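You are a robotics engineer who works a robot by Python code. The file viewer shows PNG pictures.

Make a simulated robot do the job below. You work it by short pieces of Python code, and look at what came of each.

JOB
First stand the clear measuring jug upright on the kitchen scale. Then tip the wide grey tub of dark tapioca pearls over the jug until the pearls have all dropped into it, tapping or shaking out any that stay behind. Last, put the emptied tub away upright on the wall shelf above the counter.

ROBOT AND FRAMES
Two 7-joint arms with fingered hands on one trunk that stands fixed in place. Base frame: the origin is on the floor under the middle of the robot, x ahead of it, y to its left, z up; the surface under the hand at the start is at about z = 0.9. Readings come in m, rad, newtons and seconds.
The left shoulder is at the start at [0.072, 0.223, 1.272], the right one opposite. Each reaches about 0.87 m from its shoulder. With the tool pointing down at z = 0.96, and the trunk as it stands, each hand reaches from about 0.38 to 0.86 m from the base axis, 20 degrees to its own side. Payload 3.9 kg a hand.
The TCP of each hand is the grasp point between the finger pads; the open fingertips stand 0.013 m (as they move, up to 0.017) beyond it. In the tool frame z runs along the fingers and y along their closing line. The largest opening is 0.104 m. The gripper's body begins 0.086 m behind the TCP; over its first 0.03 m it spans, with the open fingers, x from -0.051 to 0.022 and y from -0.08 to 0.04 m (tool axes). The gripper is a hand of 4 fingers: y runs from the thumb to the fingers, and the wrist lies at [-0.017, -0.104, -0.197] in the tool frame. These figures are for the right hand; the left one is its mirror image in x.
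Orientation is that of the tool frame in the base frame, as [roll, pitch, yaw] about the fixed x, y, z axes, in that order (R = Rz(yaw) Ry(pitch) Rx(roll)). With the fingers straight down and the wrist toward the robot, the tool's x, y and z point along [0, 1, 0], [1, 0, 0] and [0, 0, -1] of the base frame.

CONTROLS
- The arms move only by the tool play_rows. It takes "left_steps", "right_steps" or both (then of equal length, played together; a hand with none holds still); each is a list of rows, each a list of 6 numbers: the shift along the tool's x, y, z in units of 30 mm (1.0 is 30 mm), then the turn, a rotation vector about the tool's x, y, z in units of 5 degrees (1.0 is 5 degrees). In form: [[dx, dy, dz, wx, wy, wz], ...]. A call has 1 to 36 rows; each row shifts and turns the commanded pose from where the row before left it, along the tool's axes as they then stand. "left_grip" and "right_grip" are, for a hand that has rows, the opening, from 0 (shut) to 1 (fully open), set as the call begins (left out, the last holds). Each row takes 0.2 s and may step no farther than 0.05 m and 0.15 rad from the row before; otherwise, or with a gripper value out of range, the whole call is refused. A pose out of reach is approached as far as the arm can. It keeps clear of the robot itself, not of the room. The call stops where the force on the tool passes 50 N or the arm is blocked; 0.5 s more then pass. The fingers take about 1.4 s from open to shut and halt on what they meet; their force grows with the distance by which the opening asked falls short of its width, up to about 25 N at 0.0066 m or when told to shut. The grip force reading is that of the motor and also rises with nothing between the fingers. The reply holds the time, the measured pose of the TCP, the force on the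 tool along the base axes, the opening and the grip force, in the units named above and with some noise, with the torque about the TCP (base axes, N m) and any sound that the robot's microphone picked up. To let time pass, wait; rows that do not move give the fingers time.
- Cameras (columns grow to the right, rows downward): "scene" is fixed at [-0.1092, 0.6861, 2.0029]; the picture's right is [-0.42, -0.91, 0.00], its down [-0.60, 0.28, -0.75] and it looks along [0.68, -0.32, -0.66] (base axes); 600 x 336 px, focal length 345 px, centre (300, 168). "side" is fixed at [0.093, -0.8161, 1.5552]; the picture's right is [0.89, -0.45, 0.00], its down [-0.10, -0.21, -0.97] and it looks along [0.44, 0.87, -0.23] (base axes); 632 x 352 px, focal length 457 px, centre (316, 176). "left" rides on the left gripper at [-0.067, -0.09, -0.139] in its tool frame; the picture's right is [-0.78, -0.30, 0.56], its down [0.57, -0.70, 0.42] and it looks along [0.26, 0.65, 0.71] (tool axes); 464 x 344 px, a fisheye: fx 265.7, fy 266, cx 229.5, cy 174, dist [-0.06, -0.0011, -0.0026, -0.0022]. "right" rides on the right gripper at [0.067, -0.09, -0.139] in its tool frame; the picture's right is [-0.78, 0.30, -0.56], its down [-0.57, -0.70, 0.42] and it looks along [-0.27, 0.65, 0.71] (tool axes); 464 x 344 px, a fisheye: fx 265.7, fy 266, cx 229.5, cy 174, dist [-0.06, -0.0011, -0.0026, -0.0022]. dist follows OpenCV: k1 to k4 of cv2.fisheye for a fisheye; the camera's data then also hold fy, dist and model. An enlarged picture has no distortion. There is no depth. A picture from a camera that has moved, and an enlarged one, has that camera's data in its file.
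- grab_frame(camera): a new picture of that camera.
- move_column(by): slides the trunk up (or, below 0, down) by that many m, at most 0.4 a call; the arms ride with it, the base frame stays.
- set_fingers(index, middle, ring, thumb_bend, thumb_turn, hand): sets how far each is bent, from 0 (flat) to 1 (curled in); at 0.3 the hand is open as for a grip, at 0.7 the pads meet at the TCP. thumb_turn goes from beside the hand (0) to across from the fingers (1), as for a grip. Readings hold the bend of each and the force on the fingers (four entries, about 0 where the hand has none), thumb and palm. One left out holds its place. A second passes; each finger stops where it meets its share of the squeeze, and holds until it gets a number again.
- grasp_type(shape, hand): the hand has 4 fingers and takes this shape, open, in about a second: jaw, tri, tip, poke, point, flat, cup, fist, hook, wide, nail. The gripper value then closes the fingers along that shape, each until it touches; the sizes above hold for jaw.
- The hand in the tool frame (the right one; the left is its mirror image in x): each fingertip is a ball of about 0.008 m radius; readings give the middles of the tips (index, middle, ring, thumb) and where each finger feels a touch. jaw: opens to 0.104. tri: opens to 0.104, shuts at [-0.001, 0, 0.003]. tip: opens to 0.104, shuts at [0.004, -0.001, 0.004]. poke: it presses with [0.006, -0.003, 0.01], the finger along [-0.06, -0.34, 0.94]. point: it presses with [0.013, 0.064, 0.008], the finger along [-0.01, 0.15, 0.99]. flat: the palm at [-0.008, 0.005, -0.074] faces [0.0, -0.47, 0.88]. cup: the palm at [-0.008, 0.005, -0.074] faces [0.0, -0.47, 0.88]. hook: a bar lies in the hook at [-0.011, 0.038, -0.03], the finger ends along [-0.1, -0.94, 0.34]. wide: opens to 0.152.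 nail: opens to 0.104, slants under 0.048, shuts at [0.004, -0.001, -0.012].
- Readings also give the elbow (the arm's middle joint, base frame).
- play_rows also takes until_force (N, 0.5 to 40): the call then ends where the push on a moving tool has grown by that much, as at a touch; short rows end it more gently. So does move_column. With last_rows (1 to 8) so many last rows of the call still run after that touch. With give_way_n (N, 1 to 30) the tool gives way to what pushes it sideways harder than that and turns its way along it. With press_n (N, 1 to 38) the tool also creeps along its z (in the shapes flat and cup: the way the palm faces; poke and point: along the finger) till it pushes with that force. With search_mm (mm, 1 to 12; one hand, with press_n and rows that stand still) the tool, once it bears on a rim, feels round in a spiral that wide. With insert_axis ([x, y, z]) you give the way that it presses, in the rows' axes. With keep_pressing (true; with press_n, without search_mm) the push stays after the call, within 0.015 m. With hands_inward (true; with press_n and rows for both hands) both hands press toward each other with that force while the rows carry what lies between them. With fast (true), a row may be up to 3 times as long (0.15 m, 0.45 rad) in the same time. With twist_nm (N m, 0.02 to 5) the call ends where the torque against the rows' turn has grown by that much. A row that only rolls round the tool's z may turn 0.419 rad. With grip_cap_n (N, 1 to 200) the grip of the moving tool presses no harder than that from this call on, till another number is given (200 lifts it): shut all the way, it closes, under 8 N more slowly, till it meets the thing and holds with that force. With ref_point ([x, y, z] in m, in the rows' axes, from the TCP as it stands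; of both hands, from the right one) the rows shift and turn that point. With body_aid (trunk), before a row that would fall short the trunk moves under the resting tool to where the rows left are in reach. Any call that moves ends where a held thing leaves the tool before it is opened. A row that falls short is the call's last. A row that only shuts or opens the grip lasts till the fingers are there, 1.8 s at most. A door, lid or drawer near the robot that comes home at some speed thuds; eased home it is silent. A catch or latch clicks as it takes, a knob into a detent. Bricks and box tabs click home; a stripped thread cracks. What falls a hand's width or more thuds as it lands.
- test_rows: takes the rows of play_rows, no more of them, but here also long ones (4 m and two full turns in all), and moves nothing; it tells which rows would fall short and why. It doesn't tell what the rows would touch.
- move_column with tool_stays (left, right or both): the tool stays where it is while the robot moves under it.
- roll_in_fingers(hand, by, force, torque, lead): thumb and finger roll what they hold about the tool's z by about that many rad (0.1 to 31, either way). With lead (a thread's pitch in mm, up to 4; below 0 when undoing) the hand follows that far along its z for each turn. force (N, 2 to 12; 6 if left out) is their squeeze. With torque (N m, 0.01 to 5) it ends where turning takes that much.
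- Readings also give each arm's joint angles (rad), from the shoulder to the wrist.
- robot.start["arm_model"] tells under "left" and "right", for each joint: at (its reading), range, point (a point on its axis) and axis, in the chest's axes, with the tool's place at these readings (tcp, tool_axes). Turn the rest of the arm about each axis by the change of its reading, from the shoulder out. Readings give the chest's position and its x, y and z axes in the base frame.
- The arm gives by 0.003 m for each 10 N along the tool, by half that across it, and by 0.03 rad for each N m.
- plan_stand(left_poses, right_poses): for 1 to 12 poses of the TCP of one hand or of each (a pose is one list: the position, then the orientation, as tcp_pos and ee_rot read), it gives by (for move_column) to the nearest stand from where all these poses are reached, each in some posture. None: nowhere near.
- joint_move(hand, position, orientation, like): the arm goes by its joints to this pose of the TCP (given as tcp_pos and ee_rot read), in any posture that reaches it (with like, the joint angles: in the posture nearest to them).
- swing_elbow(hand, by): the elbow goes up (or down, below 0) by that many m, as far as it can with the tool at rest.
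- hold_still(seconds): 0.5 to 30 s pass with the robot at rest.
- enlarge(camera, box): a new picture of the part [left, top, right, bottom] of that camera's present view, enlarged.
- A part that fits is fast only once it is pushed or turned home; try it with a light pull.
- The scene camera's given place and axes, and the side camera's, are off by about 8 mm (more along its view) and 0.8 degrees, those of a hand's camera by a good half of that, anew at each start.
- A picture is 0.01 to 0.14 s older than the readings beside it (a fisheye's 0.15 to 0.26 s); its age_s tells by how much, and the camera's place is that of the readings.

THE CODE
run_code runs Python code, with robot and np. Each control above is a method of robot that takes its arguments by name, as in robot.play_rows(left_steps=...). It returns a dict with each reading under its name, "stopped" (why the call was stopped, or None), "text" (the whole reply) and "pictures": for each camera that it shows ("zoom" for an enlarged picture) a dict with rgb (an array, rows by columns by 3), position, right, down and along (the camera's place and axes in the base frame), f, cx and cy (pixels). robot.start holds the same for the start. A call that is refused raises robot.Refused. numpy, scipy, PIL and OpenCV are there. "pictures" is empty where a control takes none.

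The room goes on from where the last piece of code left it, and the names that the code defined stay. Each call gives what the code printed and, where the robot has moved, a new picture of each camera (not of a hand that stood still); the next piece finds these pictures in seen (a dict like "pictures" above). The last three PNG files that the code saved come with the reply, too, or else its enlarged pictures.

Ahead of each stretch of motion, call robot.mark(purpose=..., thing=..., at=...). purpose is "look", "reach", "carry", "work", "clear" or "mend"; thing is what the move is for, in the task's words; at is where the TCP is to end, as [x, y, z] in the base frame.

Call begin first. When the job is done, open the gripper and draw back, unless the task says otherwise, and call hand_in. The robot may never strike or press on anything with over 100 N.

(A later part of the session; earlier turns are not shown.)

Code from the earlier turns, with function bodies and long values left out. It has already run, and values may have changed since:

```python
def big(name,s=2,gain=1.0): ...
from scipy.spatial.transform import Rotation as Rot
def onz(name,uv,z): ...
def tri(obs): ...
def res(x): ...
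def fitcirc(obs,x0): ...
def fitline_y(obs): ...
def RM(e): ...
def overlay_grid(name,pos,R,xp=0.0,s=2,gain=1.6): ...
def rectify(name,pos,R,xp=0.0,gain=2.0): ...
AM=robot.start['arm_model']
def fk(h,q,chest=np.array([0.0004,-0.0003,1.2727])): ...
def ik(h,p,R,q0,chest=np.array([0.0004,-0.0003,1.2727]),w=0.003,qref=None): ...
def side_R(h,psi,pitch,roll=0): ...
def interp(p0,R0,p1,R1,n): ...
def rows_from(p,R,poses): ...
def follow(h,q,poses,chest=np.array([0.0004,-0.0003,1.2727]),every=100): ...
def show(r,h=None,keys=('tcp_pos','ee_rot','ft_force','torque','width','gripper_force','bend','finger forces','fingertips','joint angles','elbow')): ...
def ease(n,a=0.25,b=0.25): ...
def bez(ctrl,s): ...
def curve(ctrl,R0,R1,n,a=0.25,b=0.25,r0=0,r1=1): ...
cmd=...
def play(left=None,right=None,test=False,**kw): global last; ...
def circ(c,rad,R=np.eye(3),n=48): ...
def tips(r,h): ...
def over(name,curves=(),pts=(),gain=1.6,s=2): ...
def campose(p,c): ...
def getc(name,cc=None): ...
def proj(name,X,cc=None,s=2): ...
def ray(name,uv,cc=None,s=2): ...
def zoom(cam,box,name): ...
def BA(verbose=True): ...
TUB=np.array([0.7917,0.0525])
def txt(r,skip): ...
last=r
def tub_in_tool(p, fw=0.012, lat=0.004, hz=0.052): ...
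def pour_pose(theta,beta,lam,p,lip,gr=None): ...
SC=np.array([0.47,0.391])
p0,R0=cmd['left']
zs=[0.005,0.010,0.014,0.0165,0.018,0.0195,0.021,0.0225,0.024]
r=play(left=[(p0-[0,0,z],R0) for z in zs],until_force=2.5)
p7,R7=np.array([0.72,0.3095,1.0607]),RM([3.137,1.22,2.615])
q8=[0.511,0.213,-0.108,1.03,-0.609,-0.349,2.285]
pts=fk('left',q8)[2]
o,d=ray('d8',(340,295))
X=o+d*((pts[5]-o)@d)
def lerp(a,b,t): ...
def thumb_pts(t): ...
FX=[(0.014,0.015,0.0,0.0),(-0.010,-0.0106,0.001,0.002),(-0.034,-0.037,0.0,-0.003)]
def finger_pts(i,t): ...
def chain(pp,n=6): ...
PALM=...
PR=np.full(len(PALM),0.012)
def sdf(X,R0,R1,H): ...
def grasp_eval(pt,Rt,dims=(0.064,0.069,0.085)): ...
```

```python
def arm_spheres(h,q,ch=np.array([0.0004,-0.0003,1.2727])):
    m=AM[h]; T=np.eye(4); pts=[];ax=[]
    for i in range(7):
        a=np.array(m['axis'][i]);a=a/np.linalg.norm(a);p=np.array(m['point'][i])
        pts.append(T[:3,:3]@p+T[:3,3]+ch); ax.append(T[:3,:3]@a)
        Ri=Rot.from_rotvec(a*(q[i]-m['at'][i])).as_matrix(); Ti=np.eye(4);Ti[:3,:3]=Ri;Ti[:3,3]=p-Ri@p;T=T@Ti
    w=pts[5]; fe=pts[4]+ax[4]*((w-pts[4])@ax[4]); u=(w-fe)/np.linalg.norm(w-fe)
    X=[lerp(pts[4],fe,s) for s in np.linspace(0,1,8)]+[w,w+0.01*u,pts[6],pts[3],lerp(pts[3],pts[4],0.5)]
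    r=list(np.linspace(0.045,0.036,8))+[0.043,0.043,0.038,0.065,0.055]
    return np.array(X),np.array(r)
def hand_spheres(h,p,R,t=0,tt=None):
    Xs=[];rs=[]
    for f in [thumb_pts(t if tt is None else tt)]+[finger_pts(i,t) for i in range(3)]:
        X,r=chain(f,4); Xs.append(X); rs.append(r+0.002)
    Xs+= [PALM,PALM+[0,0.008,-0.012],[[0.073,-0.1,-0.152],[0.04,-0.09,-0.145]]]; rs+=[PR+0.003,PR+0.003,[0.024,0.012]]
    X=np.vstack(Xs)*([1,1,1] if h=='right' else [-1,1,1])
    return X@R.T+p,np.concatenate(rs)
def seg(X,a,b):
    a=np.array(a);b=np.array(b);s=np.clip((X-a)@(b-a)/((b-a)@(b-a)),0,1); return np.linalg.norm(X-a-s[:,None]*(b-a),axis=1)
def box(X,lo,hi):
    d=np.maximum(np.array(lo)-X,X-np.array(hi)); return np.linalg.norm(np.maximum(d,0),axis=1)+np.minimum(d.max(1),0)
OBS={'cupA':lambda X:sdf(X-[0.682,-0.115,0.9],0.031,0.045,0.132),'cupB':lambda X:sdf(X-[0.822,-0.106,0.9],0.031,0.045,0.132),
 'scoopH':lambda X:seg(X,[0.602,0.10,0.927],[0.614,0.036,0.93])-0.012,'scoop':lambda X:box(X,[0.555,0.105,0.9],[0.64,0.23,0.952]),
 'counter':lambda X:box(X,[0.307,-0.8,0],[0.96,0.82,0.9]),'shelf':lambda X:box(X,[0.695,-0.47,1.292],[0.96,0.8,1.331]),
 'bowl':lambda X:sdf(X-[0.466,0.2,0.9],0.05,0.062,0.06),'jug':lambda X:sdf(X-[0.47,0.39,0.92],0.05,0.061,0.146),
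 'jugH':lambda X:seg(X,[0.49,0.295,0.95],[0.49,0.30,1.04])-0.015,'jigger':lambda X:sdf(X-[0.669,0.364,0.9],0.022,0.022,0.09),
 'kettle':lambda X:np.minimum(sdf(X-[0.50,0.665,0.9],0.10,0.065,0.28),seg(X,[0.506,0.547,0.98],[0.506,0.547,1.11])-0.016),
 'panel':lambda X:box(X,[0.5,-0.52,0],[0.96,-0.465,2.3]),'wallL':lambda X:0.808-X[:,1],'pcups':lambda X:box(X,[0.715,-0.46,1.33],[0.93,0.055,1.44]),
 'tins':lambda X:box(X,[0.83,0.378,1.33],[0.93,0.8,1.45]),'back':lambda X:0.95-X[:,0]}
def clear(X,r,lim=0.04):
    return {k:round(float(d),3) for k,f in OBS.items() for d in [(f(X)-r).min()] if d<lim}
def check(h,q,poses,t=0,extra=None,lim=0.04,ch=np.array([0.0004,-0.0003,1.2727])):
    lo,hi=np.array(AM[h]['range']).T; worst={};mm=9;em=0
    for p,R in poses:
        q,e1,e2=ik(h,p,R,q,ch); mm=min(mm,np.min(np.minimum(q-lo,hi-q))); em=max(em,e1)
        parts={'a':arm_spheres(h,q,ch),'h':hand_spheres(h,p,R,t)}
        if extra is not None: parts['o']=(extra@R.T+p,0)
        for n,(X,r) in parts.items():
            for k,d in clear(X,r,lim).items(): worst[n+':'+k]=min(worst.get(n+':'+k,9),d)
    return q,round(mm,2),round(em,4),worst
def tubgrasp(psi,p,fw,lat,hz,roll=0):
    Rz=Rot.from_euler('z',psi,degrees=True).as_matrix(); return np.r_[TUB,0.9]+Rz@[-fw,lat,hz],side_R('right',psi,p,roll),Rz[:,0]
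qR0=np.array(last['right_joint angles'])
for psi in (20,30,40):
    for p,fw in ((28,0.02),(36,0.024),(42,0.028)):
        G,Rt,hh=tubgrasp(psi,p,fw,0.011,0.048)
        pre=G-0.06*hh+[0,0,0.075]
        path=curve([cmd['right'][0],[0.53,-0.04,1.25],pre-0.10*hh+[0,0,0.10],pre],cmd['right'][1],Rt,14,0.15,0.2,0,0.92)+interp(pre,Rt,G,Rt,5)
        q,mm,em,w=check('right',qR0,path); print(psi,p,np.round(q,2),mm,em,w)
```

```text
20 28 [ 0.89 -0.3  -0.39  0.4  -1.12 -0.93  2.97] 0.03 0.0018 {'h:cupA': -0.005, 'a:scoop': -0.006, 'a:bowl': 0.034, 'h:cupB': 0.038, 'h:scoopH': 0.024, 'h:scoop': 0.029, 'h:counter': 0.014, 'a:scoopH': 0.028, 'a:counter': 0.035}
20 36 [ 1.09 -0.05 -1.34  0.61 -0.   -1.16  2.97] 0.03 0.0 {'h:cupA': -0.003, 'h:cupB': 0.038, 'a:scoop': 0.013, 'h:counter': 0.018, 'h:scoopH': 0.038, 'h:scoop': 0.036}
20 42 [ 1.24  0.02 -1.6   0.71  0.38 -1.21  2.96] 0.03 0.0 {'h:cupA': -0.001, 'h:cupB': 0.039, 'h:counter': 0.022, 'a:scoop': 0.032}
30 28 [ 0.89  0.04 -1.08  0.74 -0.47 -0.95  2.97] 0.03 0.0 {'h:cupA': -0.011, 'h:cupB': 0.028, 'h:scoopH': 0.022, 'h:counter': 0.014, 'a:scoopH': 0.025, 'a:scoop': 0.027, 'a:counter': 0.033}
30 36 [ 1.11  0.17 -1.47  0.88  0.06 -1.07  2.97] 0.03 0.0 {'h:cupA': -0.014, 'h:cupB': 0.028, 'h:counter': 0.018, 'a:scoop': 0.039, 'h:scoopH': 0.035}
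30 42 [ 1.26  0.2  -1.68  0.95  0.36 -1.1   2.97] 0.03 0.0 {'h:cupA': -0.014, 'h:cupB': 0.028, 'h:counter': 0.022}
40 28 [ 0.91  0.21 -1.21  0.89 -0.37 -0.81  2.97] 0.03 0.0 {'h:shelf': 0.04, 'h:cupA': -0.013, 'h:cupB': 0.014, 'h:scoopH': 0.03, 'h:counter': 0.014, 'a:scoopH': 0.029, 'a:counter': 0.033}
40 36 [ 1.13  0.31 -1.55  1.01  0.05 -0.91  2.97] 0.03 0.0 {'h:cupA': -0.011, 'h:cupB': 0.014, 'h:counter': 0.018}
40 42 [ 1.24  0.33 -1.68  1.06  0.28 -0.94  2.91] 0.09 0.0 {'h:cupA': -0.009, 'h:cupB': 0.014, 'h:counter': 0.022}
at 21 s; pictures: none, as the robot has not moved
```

```python
def ge(pt,Rt,dims=(0.064,0.069,0.085),pen=0.002):
    W=lambda X:X@Rt.T+pt
    ang=[];ts=[];hs=[];idx=[]
    for f in [thumb_pts]+[(lambda t,i=i:finger_pts(i,t)) for i in range(3)]:
        for t in np.arange(-0.6,1.7,0.03):
            X,r=chain(f(t)); Xw=W(X); d=sdf(Xw,*dims)-r
            if d.min()<=-pen: break
        c=Xw[d.argmin()]; ang.append(np.degrees(np.arctan2(-c[0],abs(c[1])))); ts.append(t); hs.append(c[2]); idx.append(d.argmin())
        if f is thumb_pts: mcp=d[5]
    return 'wedge %.0f'%(ang[0]+np.mean(ang[1:])),np.round(ang),np.round(ts,2),np.round(hs,3),np.array(idx),'mcp %.4f palm %.4f'%(mcp,(sdf(W(PALM),*dims)-PR).min())
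for p,roll,hz in ((34,0,0.048),(34,0,0.056),(34,-5,0.048),(30,0,0.048)):
    print(p,roll,hz)
    for fw in (0.016,0.020,0.024):
        for lat in (0.008,0.012,0.016):
            print('  ',fw,lat,*ge(np.array([-fw,lat,hz]),side_R('right',0,p,roll)))
```

```text
34 0 0.048
   0.016 0.008 wedge 70 [39. 37. 20. 34.] [0.45 0.09 0.39 0.72] [0.079 0.085 0.041 0.019] [ 7  7 17 17] mcp -0.0021 palm 0.0039
   0.016 0.012 wedge 63 [30. 39. 22. 35.] [ 0.93 -0.12  0.24  0.6 ] [0.07  0.086 0.043 0.02 ] [ 9  7 17 17] mcp -0.0010 palm 0.0036
   0.016 0.016 wedge 45 [12. 38. 25. 37.] [ 1.17 -0.3   0.12  0.48] [0.047 0.085 0.045 0.021] [17  8 17 17] mcp 0.0010 palm 0.0034
   0.02 0.008 wedge 60 [34. 18. 23. 37.] [0.78 0.21 0.45 0.81] [0.071 0.068 0.041 0.019] [ 9 16 17 17] mcp -0.0006 palm 0.0075
   0.02 0.012 wedge 49 [15. 38. 25. 38.] [1.08 0.03 0.3  0.69] [0.047 0.083 0.042 0.019] [17  8 17 17] mcp 0.0011 palm 0.0072
   0.02 0.016 wedge 51 [15. 40. 27. 40.] [ 1.2  -0.15  0.18  0.57] [0.047 0.084 0.044 0.02 ] [17  8 17 17] mcp 0.0035 palm 0.0070
   0.024 0.008 wedge 49 [21. 18. 26. 40.] [0.99 0.24 0.51 0.9 ] [0.05  0.065 0.04  0.018] [16 17 17 17] mcp 0.0015 palm 0.0112
   0.024 0.012 wedge 48 [18. 21. 28. 41.] [1.11 0.09 0.39 0.78] [0.047 0.067 0.041 0.019] [17 17 17 17] mcp 0.0038 palm 0.0109
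   0.024 0.016 wedge 50 [18. 23. 30. 43.] [ 1.23 -0.03  0.24  0.66] [0.047 0.069 0.043 0.02 ] [17 17 17 17] mcp 0.0061 palm 0.0107
34 0 0.056
   0.016 0.008 wedge 62 [35. 27. 20. 34.] [0.42 0.12 0.39 0.69] [0.083 0.086 0.049 0.027] [ 8 10 17 17] mcp -0.0003 palm 0.0090
   0.016 0.012 wedge 63 [34. 29. 22. 35.] [ 0.87 -0.03  0.24  0.57] [0.082 0.087 0.051 0.028] [ 8 10 17 17] mcp 0.0003 palm 0.0088
   0.016 0.016 wedge 40 [12. 24. 25. 37.] [ 1.14 -0.18  0.09  0.45] [0.055 0.084 0.053 0.03 ] [17 14 17 17] mcp 0.0019 palm 0.0086
   0.02 0.008 wedge 60 [34. 18. 23. 37.] [0.75 0.18 0.42 0.78] [0.079 0.076 0.049 0.027] [ 9 16 17 17] mcp 0.0007 palm 0.0118
   0.02 0.012 wedge 45 [17. 20. 25. 38.] [1.05 0.03 0.3  0.66] [0.058 0.078 0.05  0.028] [16 16 17 17] mcp 0.0021 palm 0.0116
   0.02 0.016 wedge 45 [15. 23. 27. 40.] [ 1.17 -0.12  0.15  0.54] [0.055 0.08  0.052 0.029] [17 16 17 17] mcp 0.0043 palm 0.0114
   0.024 0.008 wedge 51 [23. 18. 26. 40.] [0.96 0.24 0.48 0.87] [0.061 0.073 0.048 0.026] [15 17 17 17] mcp 0.0025 palm 0.0149
   0.024 0.012 wedge 48 [18. 21. 28. 41.] [1.08 0.09 0.36 0.75] [0.055 0.075 0.05  0.027] [17 17 17 17] mcp 0.0046 palm 0.0147
   0.024 0.016 wedge 50 [18. 23. 30. 43.] [ 1.2  -0.06  0.24  0.66] [0.055 0.078 0.051 0.028] [17 17 17 17] mcp 0.0068 palm 0.0145
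34 -5 0.048
   0.016 0.008 wedge 63 [37. 29. 18. 30.] [ 0.75 -0.06  0.36  0.72] [0.071 0.087 0.047 0.024] [ 8  9 17 17] mcp -0.0011 palm 0.0039
   0.016 0.012 wedge 42 [14. 31. 20. 32.] [ 1.05 -0.21  0.21  0.6 ] [0.043 0.088 0.049 0.025] [17  9 17 17] mcp 0.0006 palm 0.0036
   0.016 0.016 wedge 42 [14. 29. 22. 33.] [ 1.17 -0.36  0.06  0.48] [0.043 0.088 0.051 0.027] [17 10 17 17] mcp 0.0030 palm 0.0034
   0.02 0.008 wedge 51 [22. 31. 20. 34.] [0.96 0.03 0.42 0.81] [0.049 0.086 0.047 0.023] [15  9 17 17] mcp 0.0009 palm 0.0073
   0.02 0.012 wedge 46 [17. 30. 22. 35.] [ 1.08 -0.12  0.27  0.69] [0.043 0.085 0.048 0.024] [17 10 17 17] mcp 0.0032 palm 0.0069
   0.02 0.016 wedge 48 [17. 31. 24. 36.] [ 1.2  -0.27  0.12  0.57] [0.043 0.087 0.051 0.026] [17 10 17 17] mcp 0.0056 palm 0.0068
   0.024 0.008 wedge 47 [21. 19. 23. 37.] [1.02 0.12 0.45 0.9 ] [0.043 0.074 0.046 0.022] [17 16 17 17] mcp 0.0037 palm 0.0109
   0.024 0.012 wedge 49 [21. 21. 25. 38.] [ 1.14 -0.03  0.33  0.78] [0.043 0.077 0.048 0.024] [17 16 17 17] mcp 0.0059 palm 0.0105
   0.024 0.016 wedge 51 [21. 24. 27. 39.] [ 1.26 -0.18  0.18  0.66] [0.043 0.079 0.05  0.025] [17 16 17 17] mcp 0.0082 palm 0.0104
30 0 0.048
   0.016 0.008 wedge 70 [37. 48. 20. 32.] [0.63 0.15 0.39 0.69] [0.073 0.087 0.041 0.018] [ 8  4 17 17] mcp -0.0010 palm 0.0051
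   0.016 0.012 wedge 54 [19. 50. 22. 34.] [ 1.02 -0.06  0.24  0.57] [0.056 0.088 0.042 0.019] [14  4 17 17] mcp 0.0003 palm 0.0048
   0.016 0.016 wedge 49 [12. 53. 24. 36.] [ 1.17 -0.24  0.12  0.45] [0.047 0.089 0.044 0.02 ] [17  4 17 17] mcp 0.0026 palm 0.0046
   0.02 0.008 wedge 56 [31. 16. 23. 35.] [0.87 0.21 0.45 0.75] [0.065 0.066 0.04  0.017] [10 17 17 17] mcp 0.0009 palm 0.0080
   0.02 0.012 wedge 42 [15. 19. 25. 37.] [1.08 0.06 0.3  0.63] [0.047 0.068 0.042 0.018] [17 17 17 17] mcp 0.0028 palm 0.0077
   0.02 0.016 wedge 44 [15. 22. 27. 39.] [ 1.17 -0.09  0.18  0.54] [0.047 0.07  0.043 0.019] [17 17 17 17] mcp 0.0053 palm 0.0076
   0.024 0.008 wedge 49 [21. 19. 25. 38.] [0.99 0.27 0.51 0.84] [0.05  0.065 0.04  0.017] [16 17 17 17] mcp 0.0034 palm 0.0111
   0.024 0.012 wedge 48 [18. 21. 27. 40.] [1.11 0.12 0.36 0.72] [0.047 0.067 0.041 0.018] [17 17 17 17] mcp 0.0056 palm 0.0108
   0.024 0.016 wedge 50 [18. 24. 29. 41.] [ 1.23 -0.03  0.24  0.63] [0.047 0.069 0.042 0.018] [17 17 17 17] mcp 0.0079 palm 0.0107
at 21 s; pictures: none, as the robot has not moved
```

```python
G,Rt,hh=tubgrasp(30,31,0.021,0.011,0.052)
def hv(a): return np.array([np.cos(np.radians(a)),np.sin(np.radians(a)),0])
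OBS['tub']=lambda X:sdf(X-[*TUB,0.9],0.064,0.069,0.085)
for hd,back,up in ((10,0.07,0.075),(0,0.07,0.08),(15,0.06,0.09),(5,0.06,0.09)):
    preT=G-back*hv(hd)+[0,0,up]
    pathR=curve([cmd['right'][0],[0.52,-0.02,1.27],preT-0.10*hv(0)+[0,0,0.11],preT],cmd['right'][1],Rt,26,0.15,0.2,0,0.9)
    q,mm,em,w=check('right',qR0,pathR); print(hd,back,up,np.round(q,2),mm,em,w)
    fin=curve([preT,G-0.035*hv(25)+[0,0,0.02],G],Rt,Rt,10,0.2,0.5)
    for sl in (fin[:4],fin[4:7],fin[7:]):
        q,mm,em,w=check('right',q,sl); print('    ',np.round(q,2),mm,em,w)
pl,Rl=cmd['left']; hs=hv(-25)
restL=np.array([0.30,0.53,1.12])
pathL=curve([pl,pl-0.08*hs+[0,0,0.015],restL-[0,0.03,0.06],restL],Rl,side_R('left',-30,25),14,0.3,0.3,0.3,1)
print(check('left',np.array(last['left_joint angles']),pathL[2:]))
t=play(right=pathR+fin[::2]+fin[-1:],test=True); t=play(left=pathL,test=True)
```

```text
10 0.07 0.075 [ 1.05  0.43 -1.38  1.47 -0.04 -1.38  2.97] 0.03 0.0 {'h:cupA': 0.008}
     [ 1.    0.32 -1.35  1.23 -0.12 -1.24  2.97] 0.03 0.0 {'h:cupA': 0.012, 'h:tub': 0.021, 'h:cupB': 0.039}
     [ 0.98  0.19 -1.3   0.97 -0.19 -1.09  2.97] 0.03 0.0 {'h:cupA': 0.027, 'h:cupB': 0.034, 'h:tub': 0.001, 'h:scoopH': 0.032, 'h:counter': 0.028}
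     [ 0.98  0.11 -1.27  0.82 -0.22 -1.02  2.97] 0.03 0.0 {'a:scoop': 0.032, 'h:cupA': 0.039, 'h:cupB': 0.034, 'h:scoopH': 0.03, 'h:counter': 0.019, 'h:tub': -0.002, 'a:scoopH': 0.036}
0 0.07 0.08 [ 1.07  0.4  -1.39  1.45 -0.03 -1.39  2.97] 0.03 0.0 {'h:cupA': 0.02}
     [ 1.01  0.32 -1.36  1.24 -0.11 -1.25  2.97] 0.03 0.0 {'h:cupA': 0.021, 'h:tub': 0.018}
     [ 0.98  0.19 -1.3   0.97 -0.18 -1.1   2.97] 0.03 0.0 {'h:cupA': 0.029, 'h:cupB': 0.034, 'h:tub': 0.001, 'h:scoopH': 0.033, 'h:counter': 0.029}
     [ 0.98  0.11 -1.27  0.82 -0.22 -1.02  2.97] 0.03 0.0 {'a:scoop': 0.032, 'h:cupA': 0.039, 'h:cupB': 0.034, 'h:scoopH': 0.03, 'h:counter': 0.019, 'h:tub': -0.002, 'a:scoopH': 0.036}
15 0.06 0.09 [ 1.1   0.45 -1.4   1.47  0.01 -1.37  2.97] 0.03 0.0 {'h:cupA': 0.008}
     [ 1.02  0.34 -1.36  1.25 -0.09 -1.24  2.97] 0.03 0.0 {'h:cupA': 0.008, 'h:cupB': 0.035, 'h:tub': 0.022}
     [ 0.98  0.19 -1.31  0.97 -0.18 -1.1   2.97] 0.03 0.0 {'h:cupA': 0.026, 'h:cupB': 0.033, 'h:tub': 0.002, 'h:scoopH': 0.033, 'h:counter': 0.029}
     [ 0.98  0.11 -1.27  0.82 -0.22 -1.02  2.97] 0.03 0.0 {'a:scoop': 0.032, 'h:cupA': 0.039, 'h:cupB': 0.034, 'h:scoopH': 0.03, 'h:counter': 0.019, 'h:tub': -0.002, 'a:scoopH': 0.036}
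5 0.06 0.09 [ 1.11  0.42 -1.4   1.45  0.01 -1.38  2.97] 0.03 0.0 {'h:cupA': 0.017}
     [ 1.02  0.33 -1.36  1.24 -0.09 -1.24  2.97] 0.03 0.0 {'h:cupA': 0.017, 'h:tub': 0.019, 'h:cupB': 0.039}
     [ 0.98  0.19 -1.31  0.97 -0.18 -1.1   2.97] 0.03 0.0 {'h:cupA': 0.028, 'h:cupB': 0.034, 'h:tub': 0.001, 'h:scoopH': 0.033, 'h:counter': 0.029}
     [ 0.98  0.11 -1.27  0.82 -0.22 -1.02  2.97] 0.03 0.0 {'a:scoop': 0.032, 'h:cupA': 0.039, 'h:cupB': 0.034, 'h:scoopH': 0.03, 'h:counter': 0.019, 'h:tub': -0.002, 'a:scoopH': 0.036}
(array([-1.1181,  0.439 ,  0.9673,  2.448 ,  1.5846, -0.5532,  0.8538]), np.float64(0.03), np.float64(0.0007), {'h:jug': 0.024})
right 32 rows, max step 0.031 m 0.069 rad
every row is in reach
right fingertips at the last pose, as now bent (base frame): [[0.804, -0.021, 0.973], [0.795, -0.028, 0.95], [0.78, -0.036, 0.929], [0.715, 0.119, 0.96]]
left 14 rows, max step 0.023 m 0.017 rad
every row is in reach
left fingertips at the last pose, as now bent (base frame): [[0.334, 0.577, 1.129], [0.326, 0.577, 1.107], [0.315, 0.581, 1.087], [0.267, 0.474, 1.12]]
at 21 s; pictures: scene, side
```

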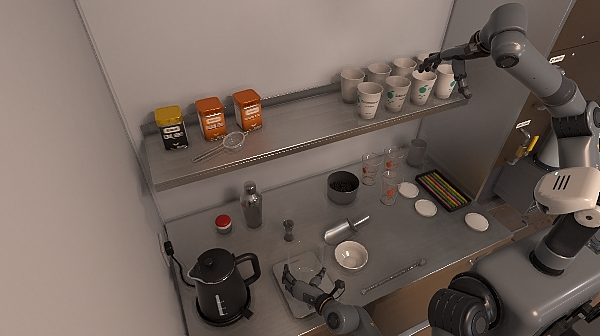

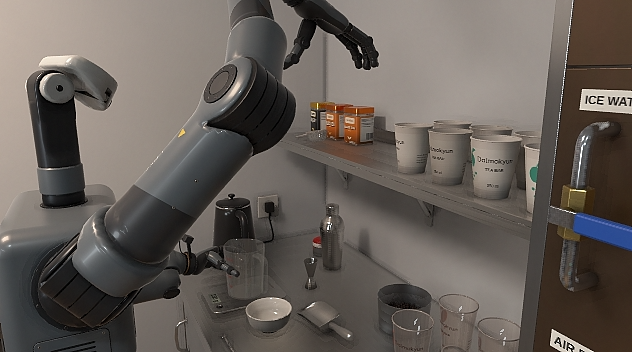

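```python
preT=G-0.075*hv(-4)+[0,0,0.08]
pathR=curve([cmd['right'][0],[0.52,-0.02,1.27],preT-0.10*hv(0)+[0,0,0.11],preT],cmd['right'][1],Rt,24,0.15,0.2,0,0.9)
print(check('right',qR0,pathR))
restL=np.array([0.315,0.525,1.06])
pathL=curve([pl,pl-0.085*hs+[0,0,0.012],restL-[0.01,0.04,0.025],restL],Rl,side_R('left',-35,20),13,0.35,0.3,0.3,1)
print(check('left',np.array(last['left_joint angles']),pathL[1:]))
pathL=pathL+[pathL[-1]]*(len(pathR)-len(pathL))
t=play(left=pathL,right=pathR,test=True)
if 'every row is in reach' in t['text']:
    robot.mark(purpose='clear',thing='clear measuring jug',at=[float(v) for v in restL])
    r=robot.grasp_type(shape='wide',hand='left'); print(r['left_width'],r['left_finger forces'],r['left_fingertips'])
    if r['left_width']>0.135 and max(r['left_finger forces'])<1:
        robot.mark(purpose='reach',thing='wide grey tub',at=[float(v) for v in G])
        r=play(left=pathL,right=pathR); txt(r,'xx')
        T=tips(r,'right'); tm=[circ([*TUB,0.9842],0.069),circ([*TUB,0.9],0.064)]
        zoom('right',[20,84,280,344],'r11'); over('r11',tm,T,1.8)
        zoom('scene',[290,150,420,235],'s11'); over('s11',tm,T,1.6)
        zoom('side',[190,215,470,352],'d11'); over('d11',tm,T,1.8)
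```

```text
(array([ 1.068 ,  0.3875, -1.3868,  1.4526, -0.0326, -1.4083,  2.972 ]), np.float64(0.03), np.float64(0.0), {'h:cupA': 0.025})
(array([-1.1197,  0.6069,  0.5715,  2.0024, -0.48  ,  0.4259,  2.7257]), np.float64(0.03), np.float64(0.0002), {'h:jug': 0.013})
left 24 rows, max step 0.022 m 0.026 rad
right 24 rows, max step 0.027 m 0.075 rad
every row is in reach
left fingertips at the last pose, as now bent (base frame): [[0.351, 0.569, 1.07], [0.346, 0.569, 1.047], [0.336, 0.572, 1.026], [0.277, 0.472, 1.06]]
right fingertips at the last pose, as now bent (base frame): [[0.729, -0.016, 1.053], [0.72, -0.024, 1.03], [0.705, -0.031, 1.01], [0.64, 0.124, 1.04]]
0.118 [0.2, 0.0, 0.0, 0.0, 0.0, 0.0] [[-0.0132, 0.0637, 0.0001], [0.011, 0.0605, 0.0029], [0.0343, 0.0571, 0.0014], [-0.0003, -0.0716, -0.0053]]
at 22 s; pictures: scene, left, side
```

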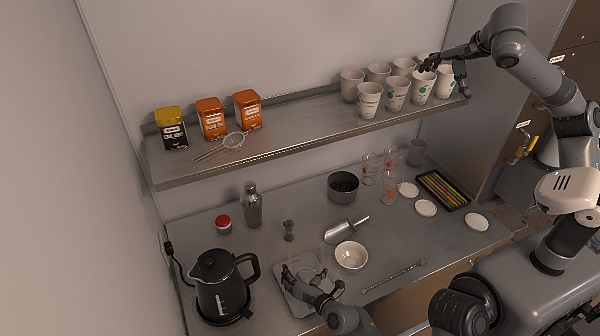

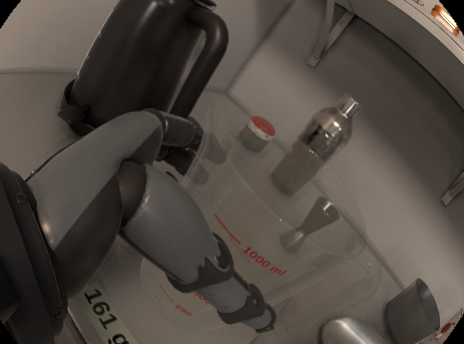

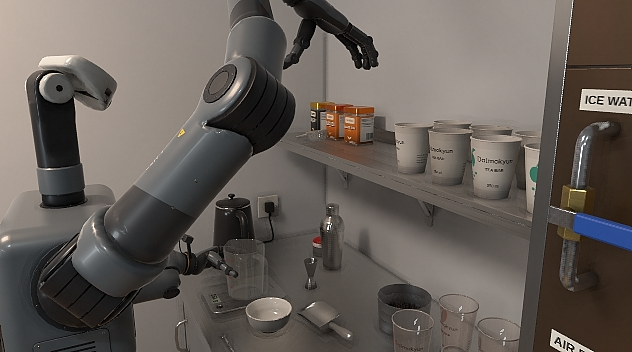

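```python
robot.mark(purpose='reach',thing='wide grey tub',at=[float(v) for v in G])
pathL2=[cmd['left']]*2+pathL[:-2]
r=play(left=pathL2,right=pathR,left_grip=1.0); txt(r,'xx')
T=tips(r,'right'); tm=[circ([*TUB,0.9842],0.069),circ([*TUB,0.9],0.064)]
zoom('right',[20,84,280,344],'r11'); over('r11',tm,T,1.8)
zoom('scene',[290,150,420,235],'s11'); over('s11',tm,T,1.6)
zoom('side',[190,215,470,352],'d11'); over('d11',tm,T,1.8)
```

```text
left 24 rows, max step 0.022 m 0.026 rad
right 24 rows, max step 0.027 m 0.075 rad
left pos err [ 0.0001  0.001  -0.0009] rot err [-0.0065  0.0017 -0.0012]
right pos err [ 0.0014  0.0006 -0.0012] rot err [-0.0015 -0.      0.0032]
time: 27.3
left_tcp_pos: [0.3151, 0.526, 1.0591]
left_ee_rot: [-3.123, 1.224, 2.547]
left_ft_force: [0.7, 0.2, 0.7]
left_torque: [-0.02, -0.01, -0.02]
left_width: 0.1514
left_gripper_force: 0.2
left_shape: wide
left_bend: [0.13, 0.16, 0.13, 0.01, 0.96]
left_finger forces: [0.1, 0.0, 0.0, 0.0, 0.0, 0.0]
left_fingertips: [[-0.0155, 0.0825, -0.014], [0.0113, 0.0842, -0.0134], [0.0363, 0.0829, -0.0172], [-0.0012, -0.0829, -0.0136]]
left_joint angles: [-1.164, 0.66, 0.548, 2.025, -0.321, 0.391, 2.604]
left_elbow: [-0.1824, 0.3679, 1.1944]
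right_tcp_pos: [0.6946, 0.0574, 1.0308]
right_ee_rot: [3.139, -1.029, 0.529]
right_ft_force: [-0.8, -0.3, 0.8]
right_torque: [0.02, 0.01, 0.01]
right_width: 0.1516
right_gripper_force: 0.0
right_shape: wide
right_bend: [0.14, 0.16, 0.13, 0.0, 0.96]
right_finger forces: [0.1, 0.1, 0.0, 0.0, 0.0, 0.1]
right_fingertips: [[0.0148, 0.0818, -0.0159], [-0.0105, 0.0841, -0.0131], [-0.0369, 0.0832, -0.0166], [0.0005, -0.0843, -0.014]]
right_joint angles: [0.956, 0.332, -1.25, 1.426, -0.152, -1.395, 2.855]
right_elbow: [0.3282, -0.2475, 1.1208]
left joints allow a turn about the tool's z of: [6.283, 0.0]
right joints allow a turn about the tool's z of: [1.047, -3.665]
chest position: [0.0004, -0.0001, 1.2729]
at 27 s; pictures: scene, right, left, side, r11.png, s11.png, d11.png
```

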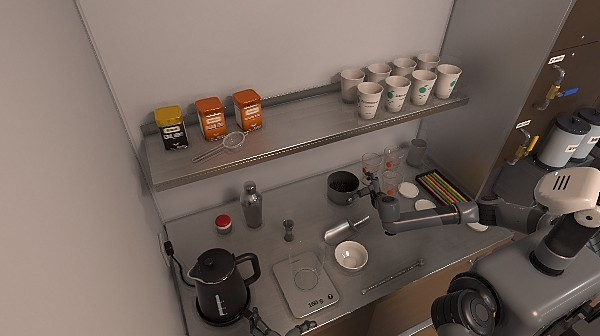

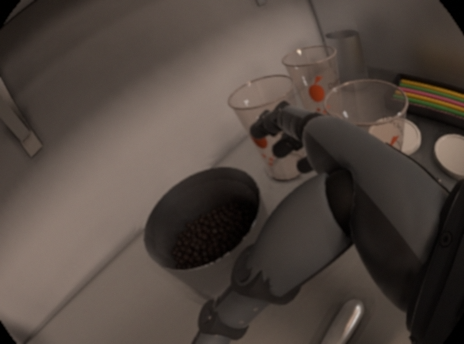

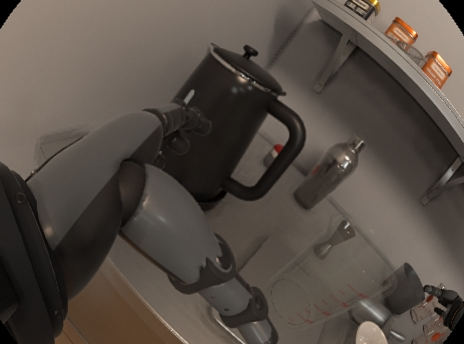

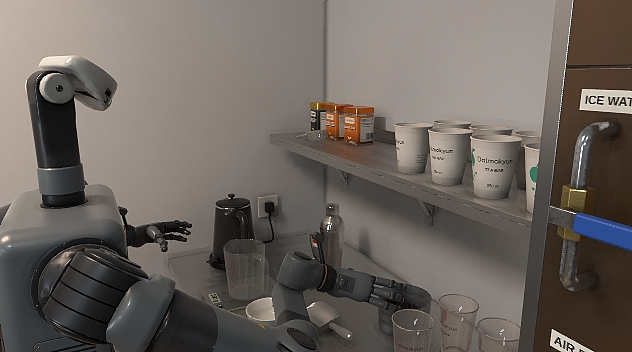

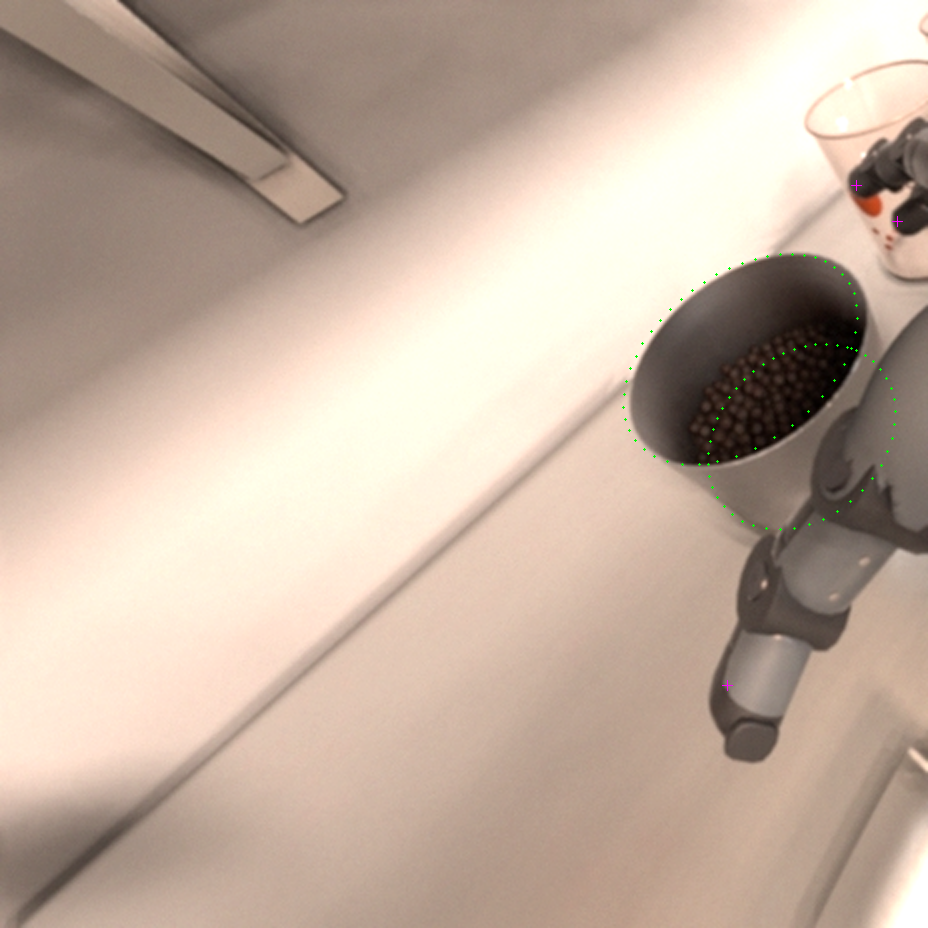

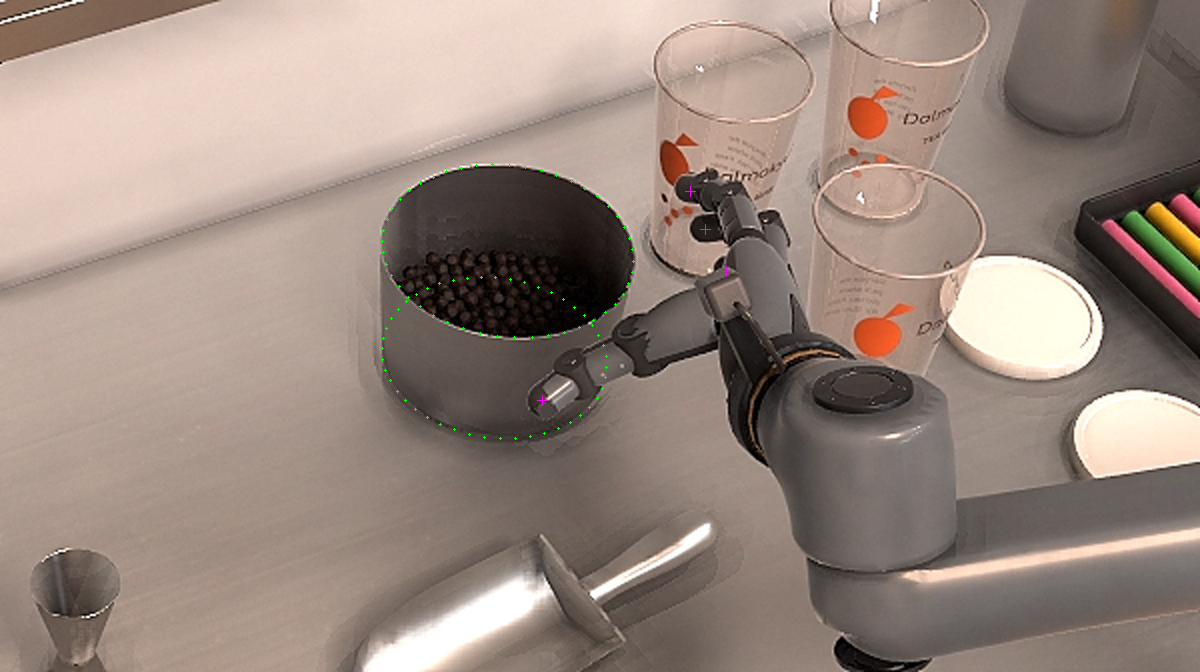

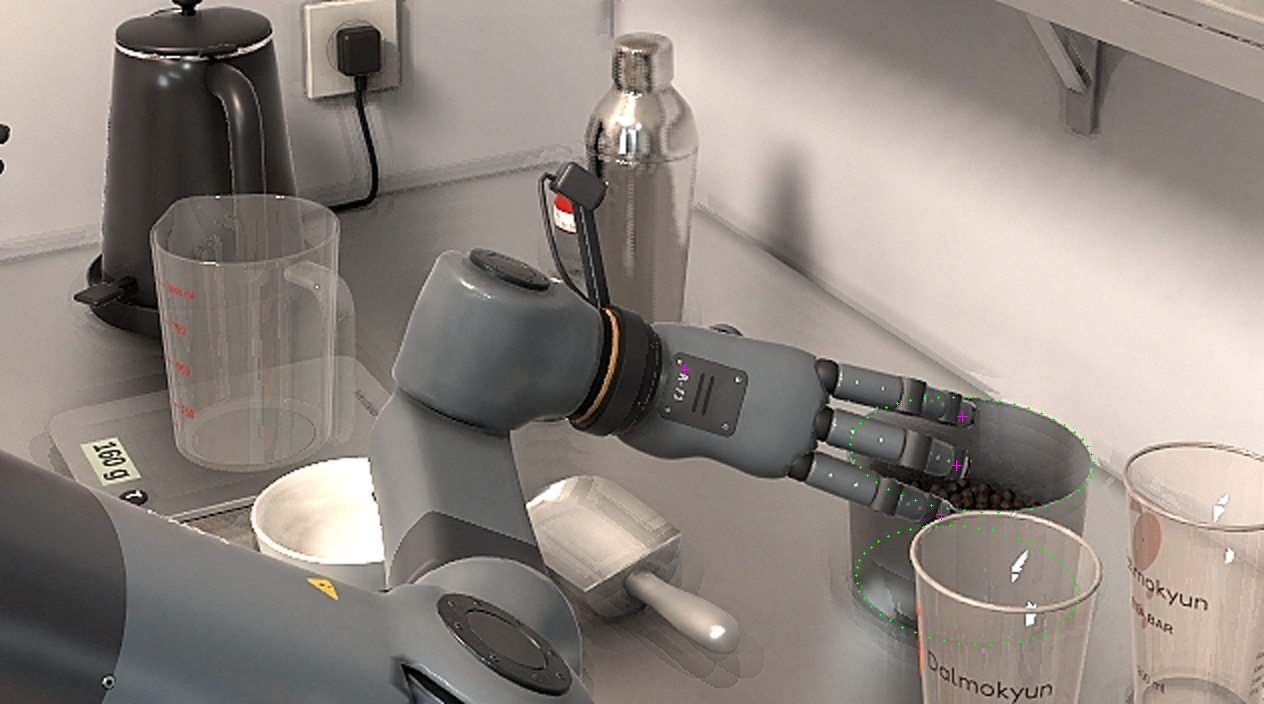

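```python
Gc=G-[0.001,0,-0.001]
fin=curve([cmd['right'][0],Gc-0.04*hv(22)+[0,0,0.022],Gc],Rt,Rt,11,0.2,0.5)
q,mm,em,w=check('right',np.array(last['right_joint angles']),fin); print(q,mm,em,w)
if min(v for k,v in w.items() if k!='h:tub')>0.015:
    r=play(right=fin); txt(r,'left')
    T=tips(r,'right')
    zoom('right',[100,60,384,344],'r12'); over('r12',tm,T,1.8)
    zoom('scene',[305,160,405,220],'s12'); over('s12',tm,T,1.6)
    zoom('side',[290,255,470,352],'d12'); over('d12',tm,T,1.8)
```

```text
[ 0.9849  0.1184 -1.2726  0.8344 -0.2161 -1.0308  2.972 ] 0.03 0.0 {'h:cupA': 0.024, 'h:tub': -0.002, 'h:cupB': 0.035, 'h:scoopH': 0.03, 'h:counter': 0.02, 'a:scoop': 0.033, 'a:scoopH': 0.038}
right 11 rows, max step 0.014 m 0.000 rad
right pos err [-0.0002  0.0016  0.0007] rot err [-0.0001  0.0008  0.0019]
time: 29.9
right_tcp_pos: [0.7668, 0.0531, 0.9537]
right_ee_rot: [-3.141, -1.029, 0.525]
right_ft_force: [0.2, -0.8, 0.1]
right_torque: [0.01, 0.0, 0.01]
right_width: 0.1516
right_gripper_force: 0.0
right_shape: wide
right_bend: [0.14, 0.16, 0.13, 0.0, 0.96]
right_finger forces: [0.6, 0.0, 0.1, 0.0, 0.0, 0.0]
right_fingertips: [[0.0158, 0.0827, -0.0152], [-0.0105, 0.0841, -0.0131], [-0.0369, 0.0832, -0.0166], [0.0005, -0.0843, -0.014]]
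right_touch: [[0.0174, 0.0713, -0.0282], -, -, -]
right_joint angles: [0.937, 0.082, -1.159, 0.815, -0.312, -1.012, 2.915]
right_elbow: [0.3131, -0.1833, 1.1039]
right joints allow a turn about the tool's z of: [1.222, -1.047]
chest position: [0.0003, -0.0003, 1.2731]
at 30 s; pictures: scene, right, side, r12.png, s12.png, d12.png
```

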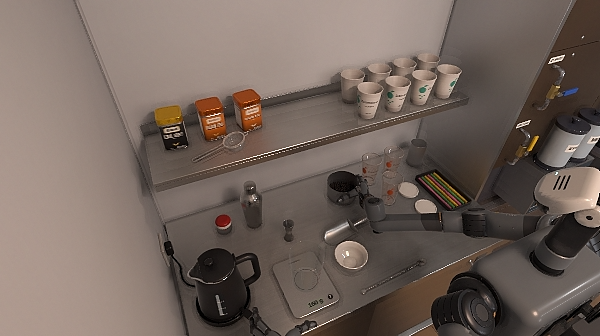

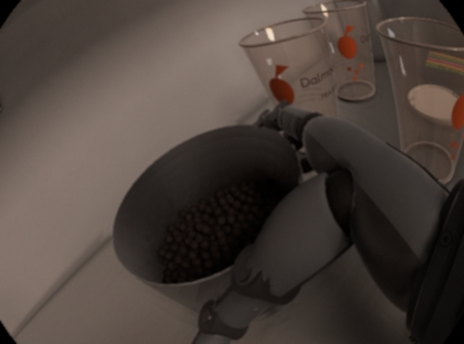

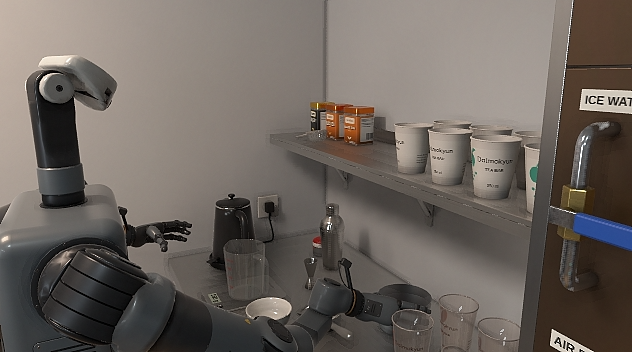

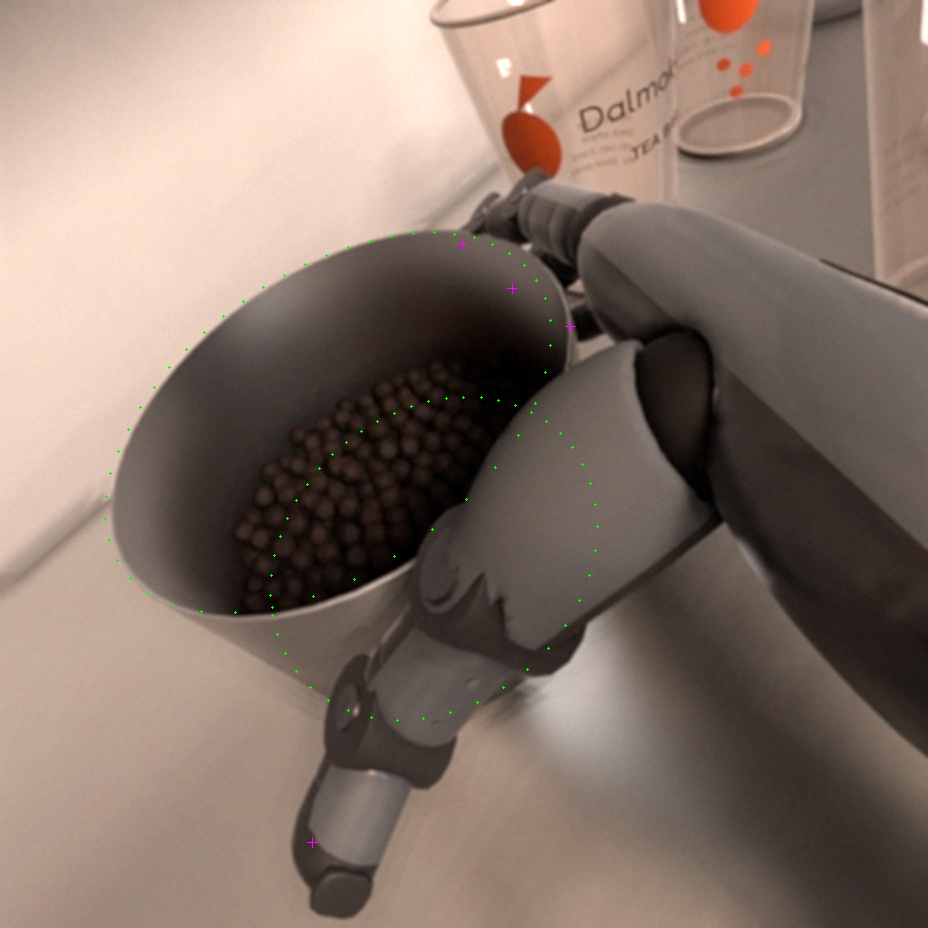

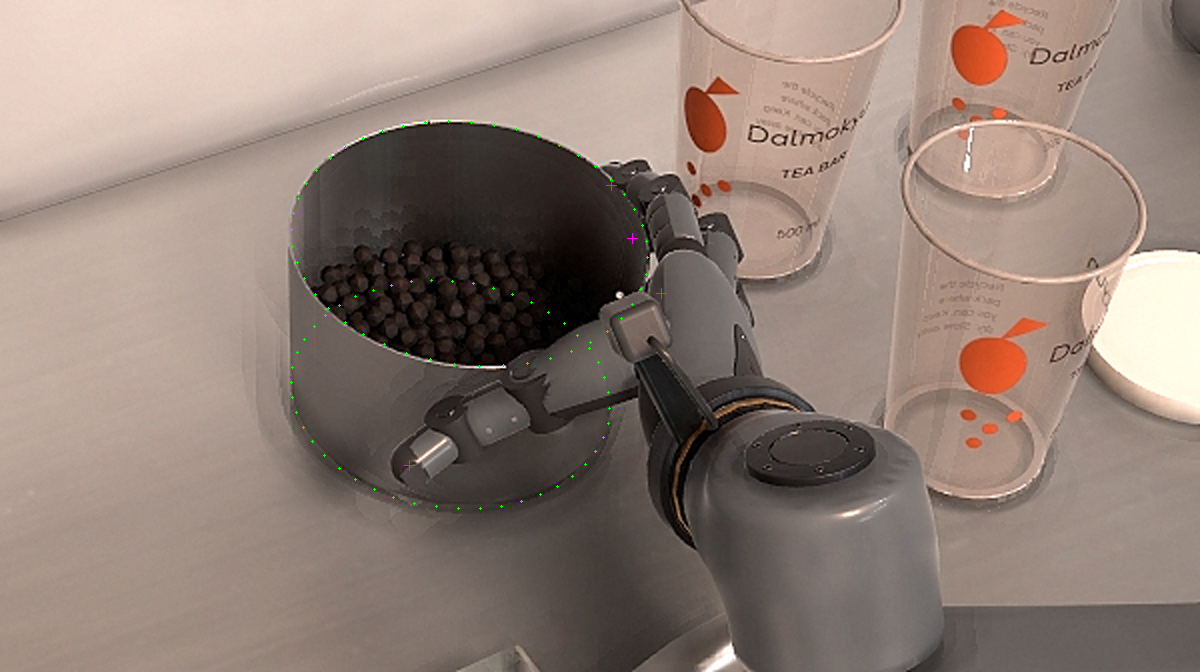

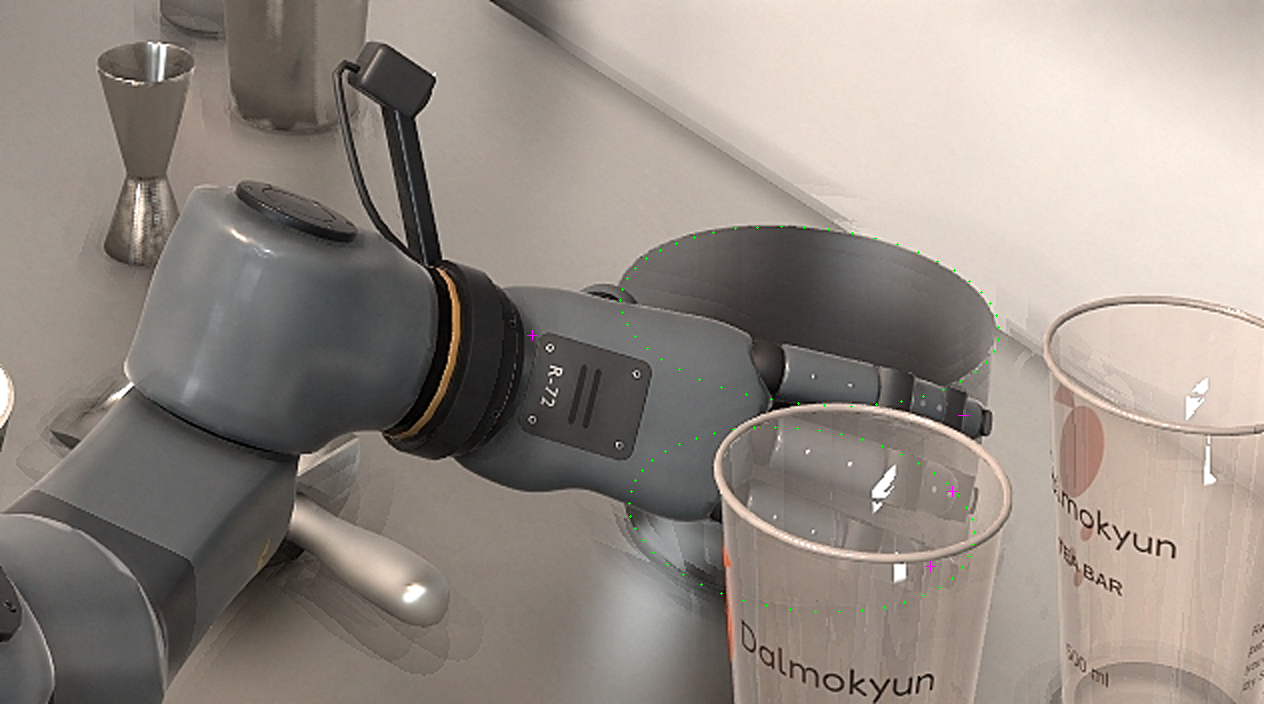

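```python
r=robot.set_fingers(hand='right',index=0.7,middle=0.7,ring=0.7,thumb_bend=0.7); last=r
txt(r,'left')
T=tips(r,'right')
zoom('right',[100,60,384,344],'r13'); over('r13',tm,T,1.8)
zoom('scene',[305,160,405,220],'s13'); over('s13',tm,T,1.6)
zoom('side',[290,255,470,352],'d13'); over('d13',tm,T,1.8)
```

```text
time: 31.9
right_tcp_pos: [0.767, 0.0511, 0.955]
right_ee_rot: [-3.141, -1.031, 0.526]
right_ft_force: [-0.3, -0.6, 1.1]
right_mean force: [-0.72, -0.61, 0.02]
right_torque: [-0.01, 0.0, -0.09]
right_width: 0.042
right_gripper_force: 0.6
right_shape: fingers
right_bend: [0.35, 0.5, 0.57, 0.77, 0.96]
right_finger forces: [1.3, 0.0, 0.0, 0.0, 0.0, 0.0]
right_fingertips: [[0.0113, 0.0548, 0.0019], [-0.0116, 0.031, 0.0078], [-0.0308, 0.0242, 0.0026], [0.0102, -0.0014, 0.0022]]
right_touch: [[0.0149, 0.0511, 0.0057], -, -, -]
right_joint angles: [0.939, 0.084, -1.157, 0.812, -0.312, -1.009, 2.913]
right_elbow: [0.3162, -0.1809, 1.1109]
chest position: [0.0002, -0.0005, 1.2731]
at 33 s; pictures: scene, right, side, r13.png, s13.png, d13.png
```

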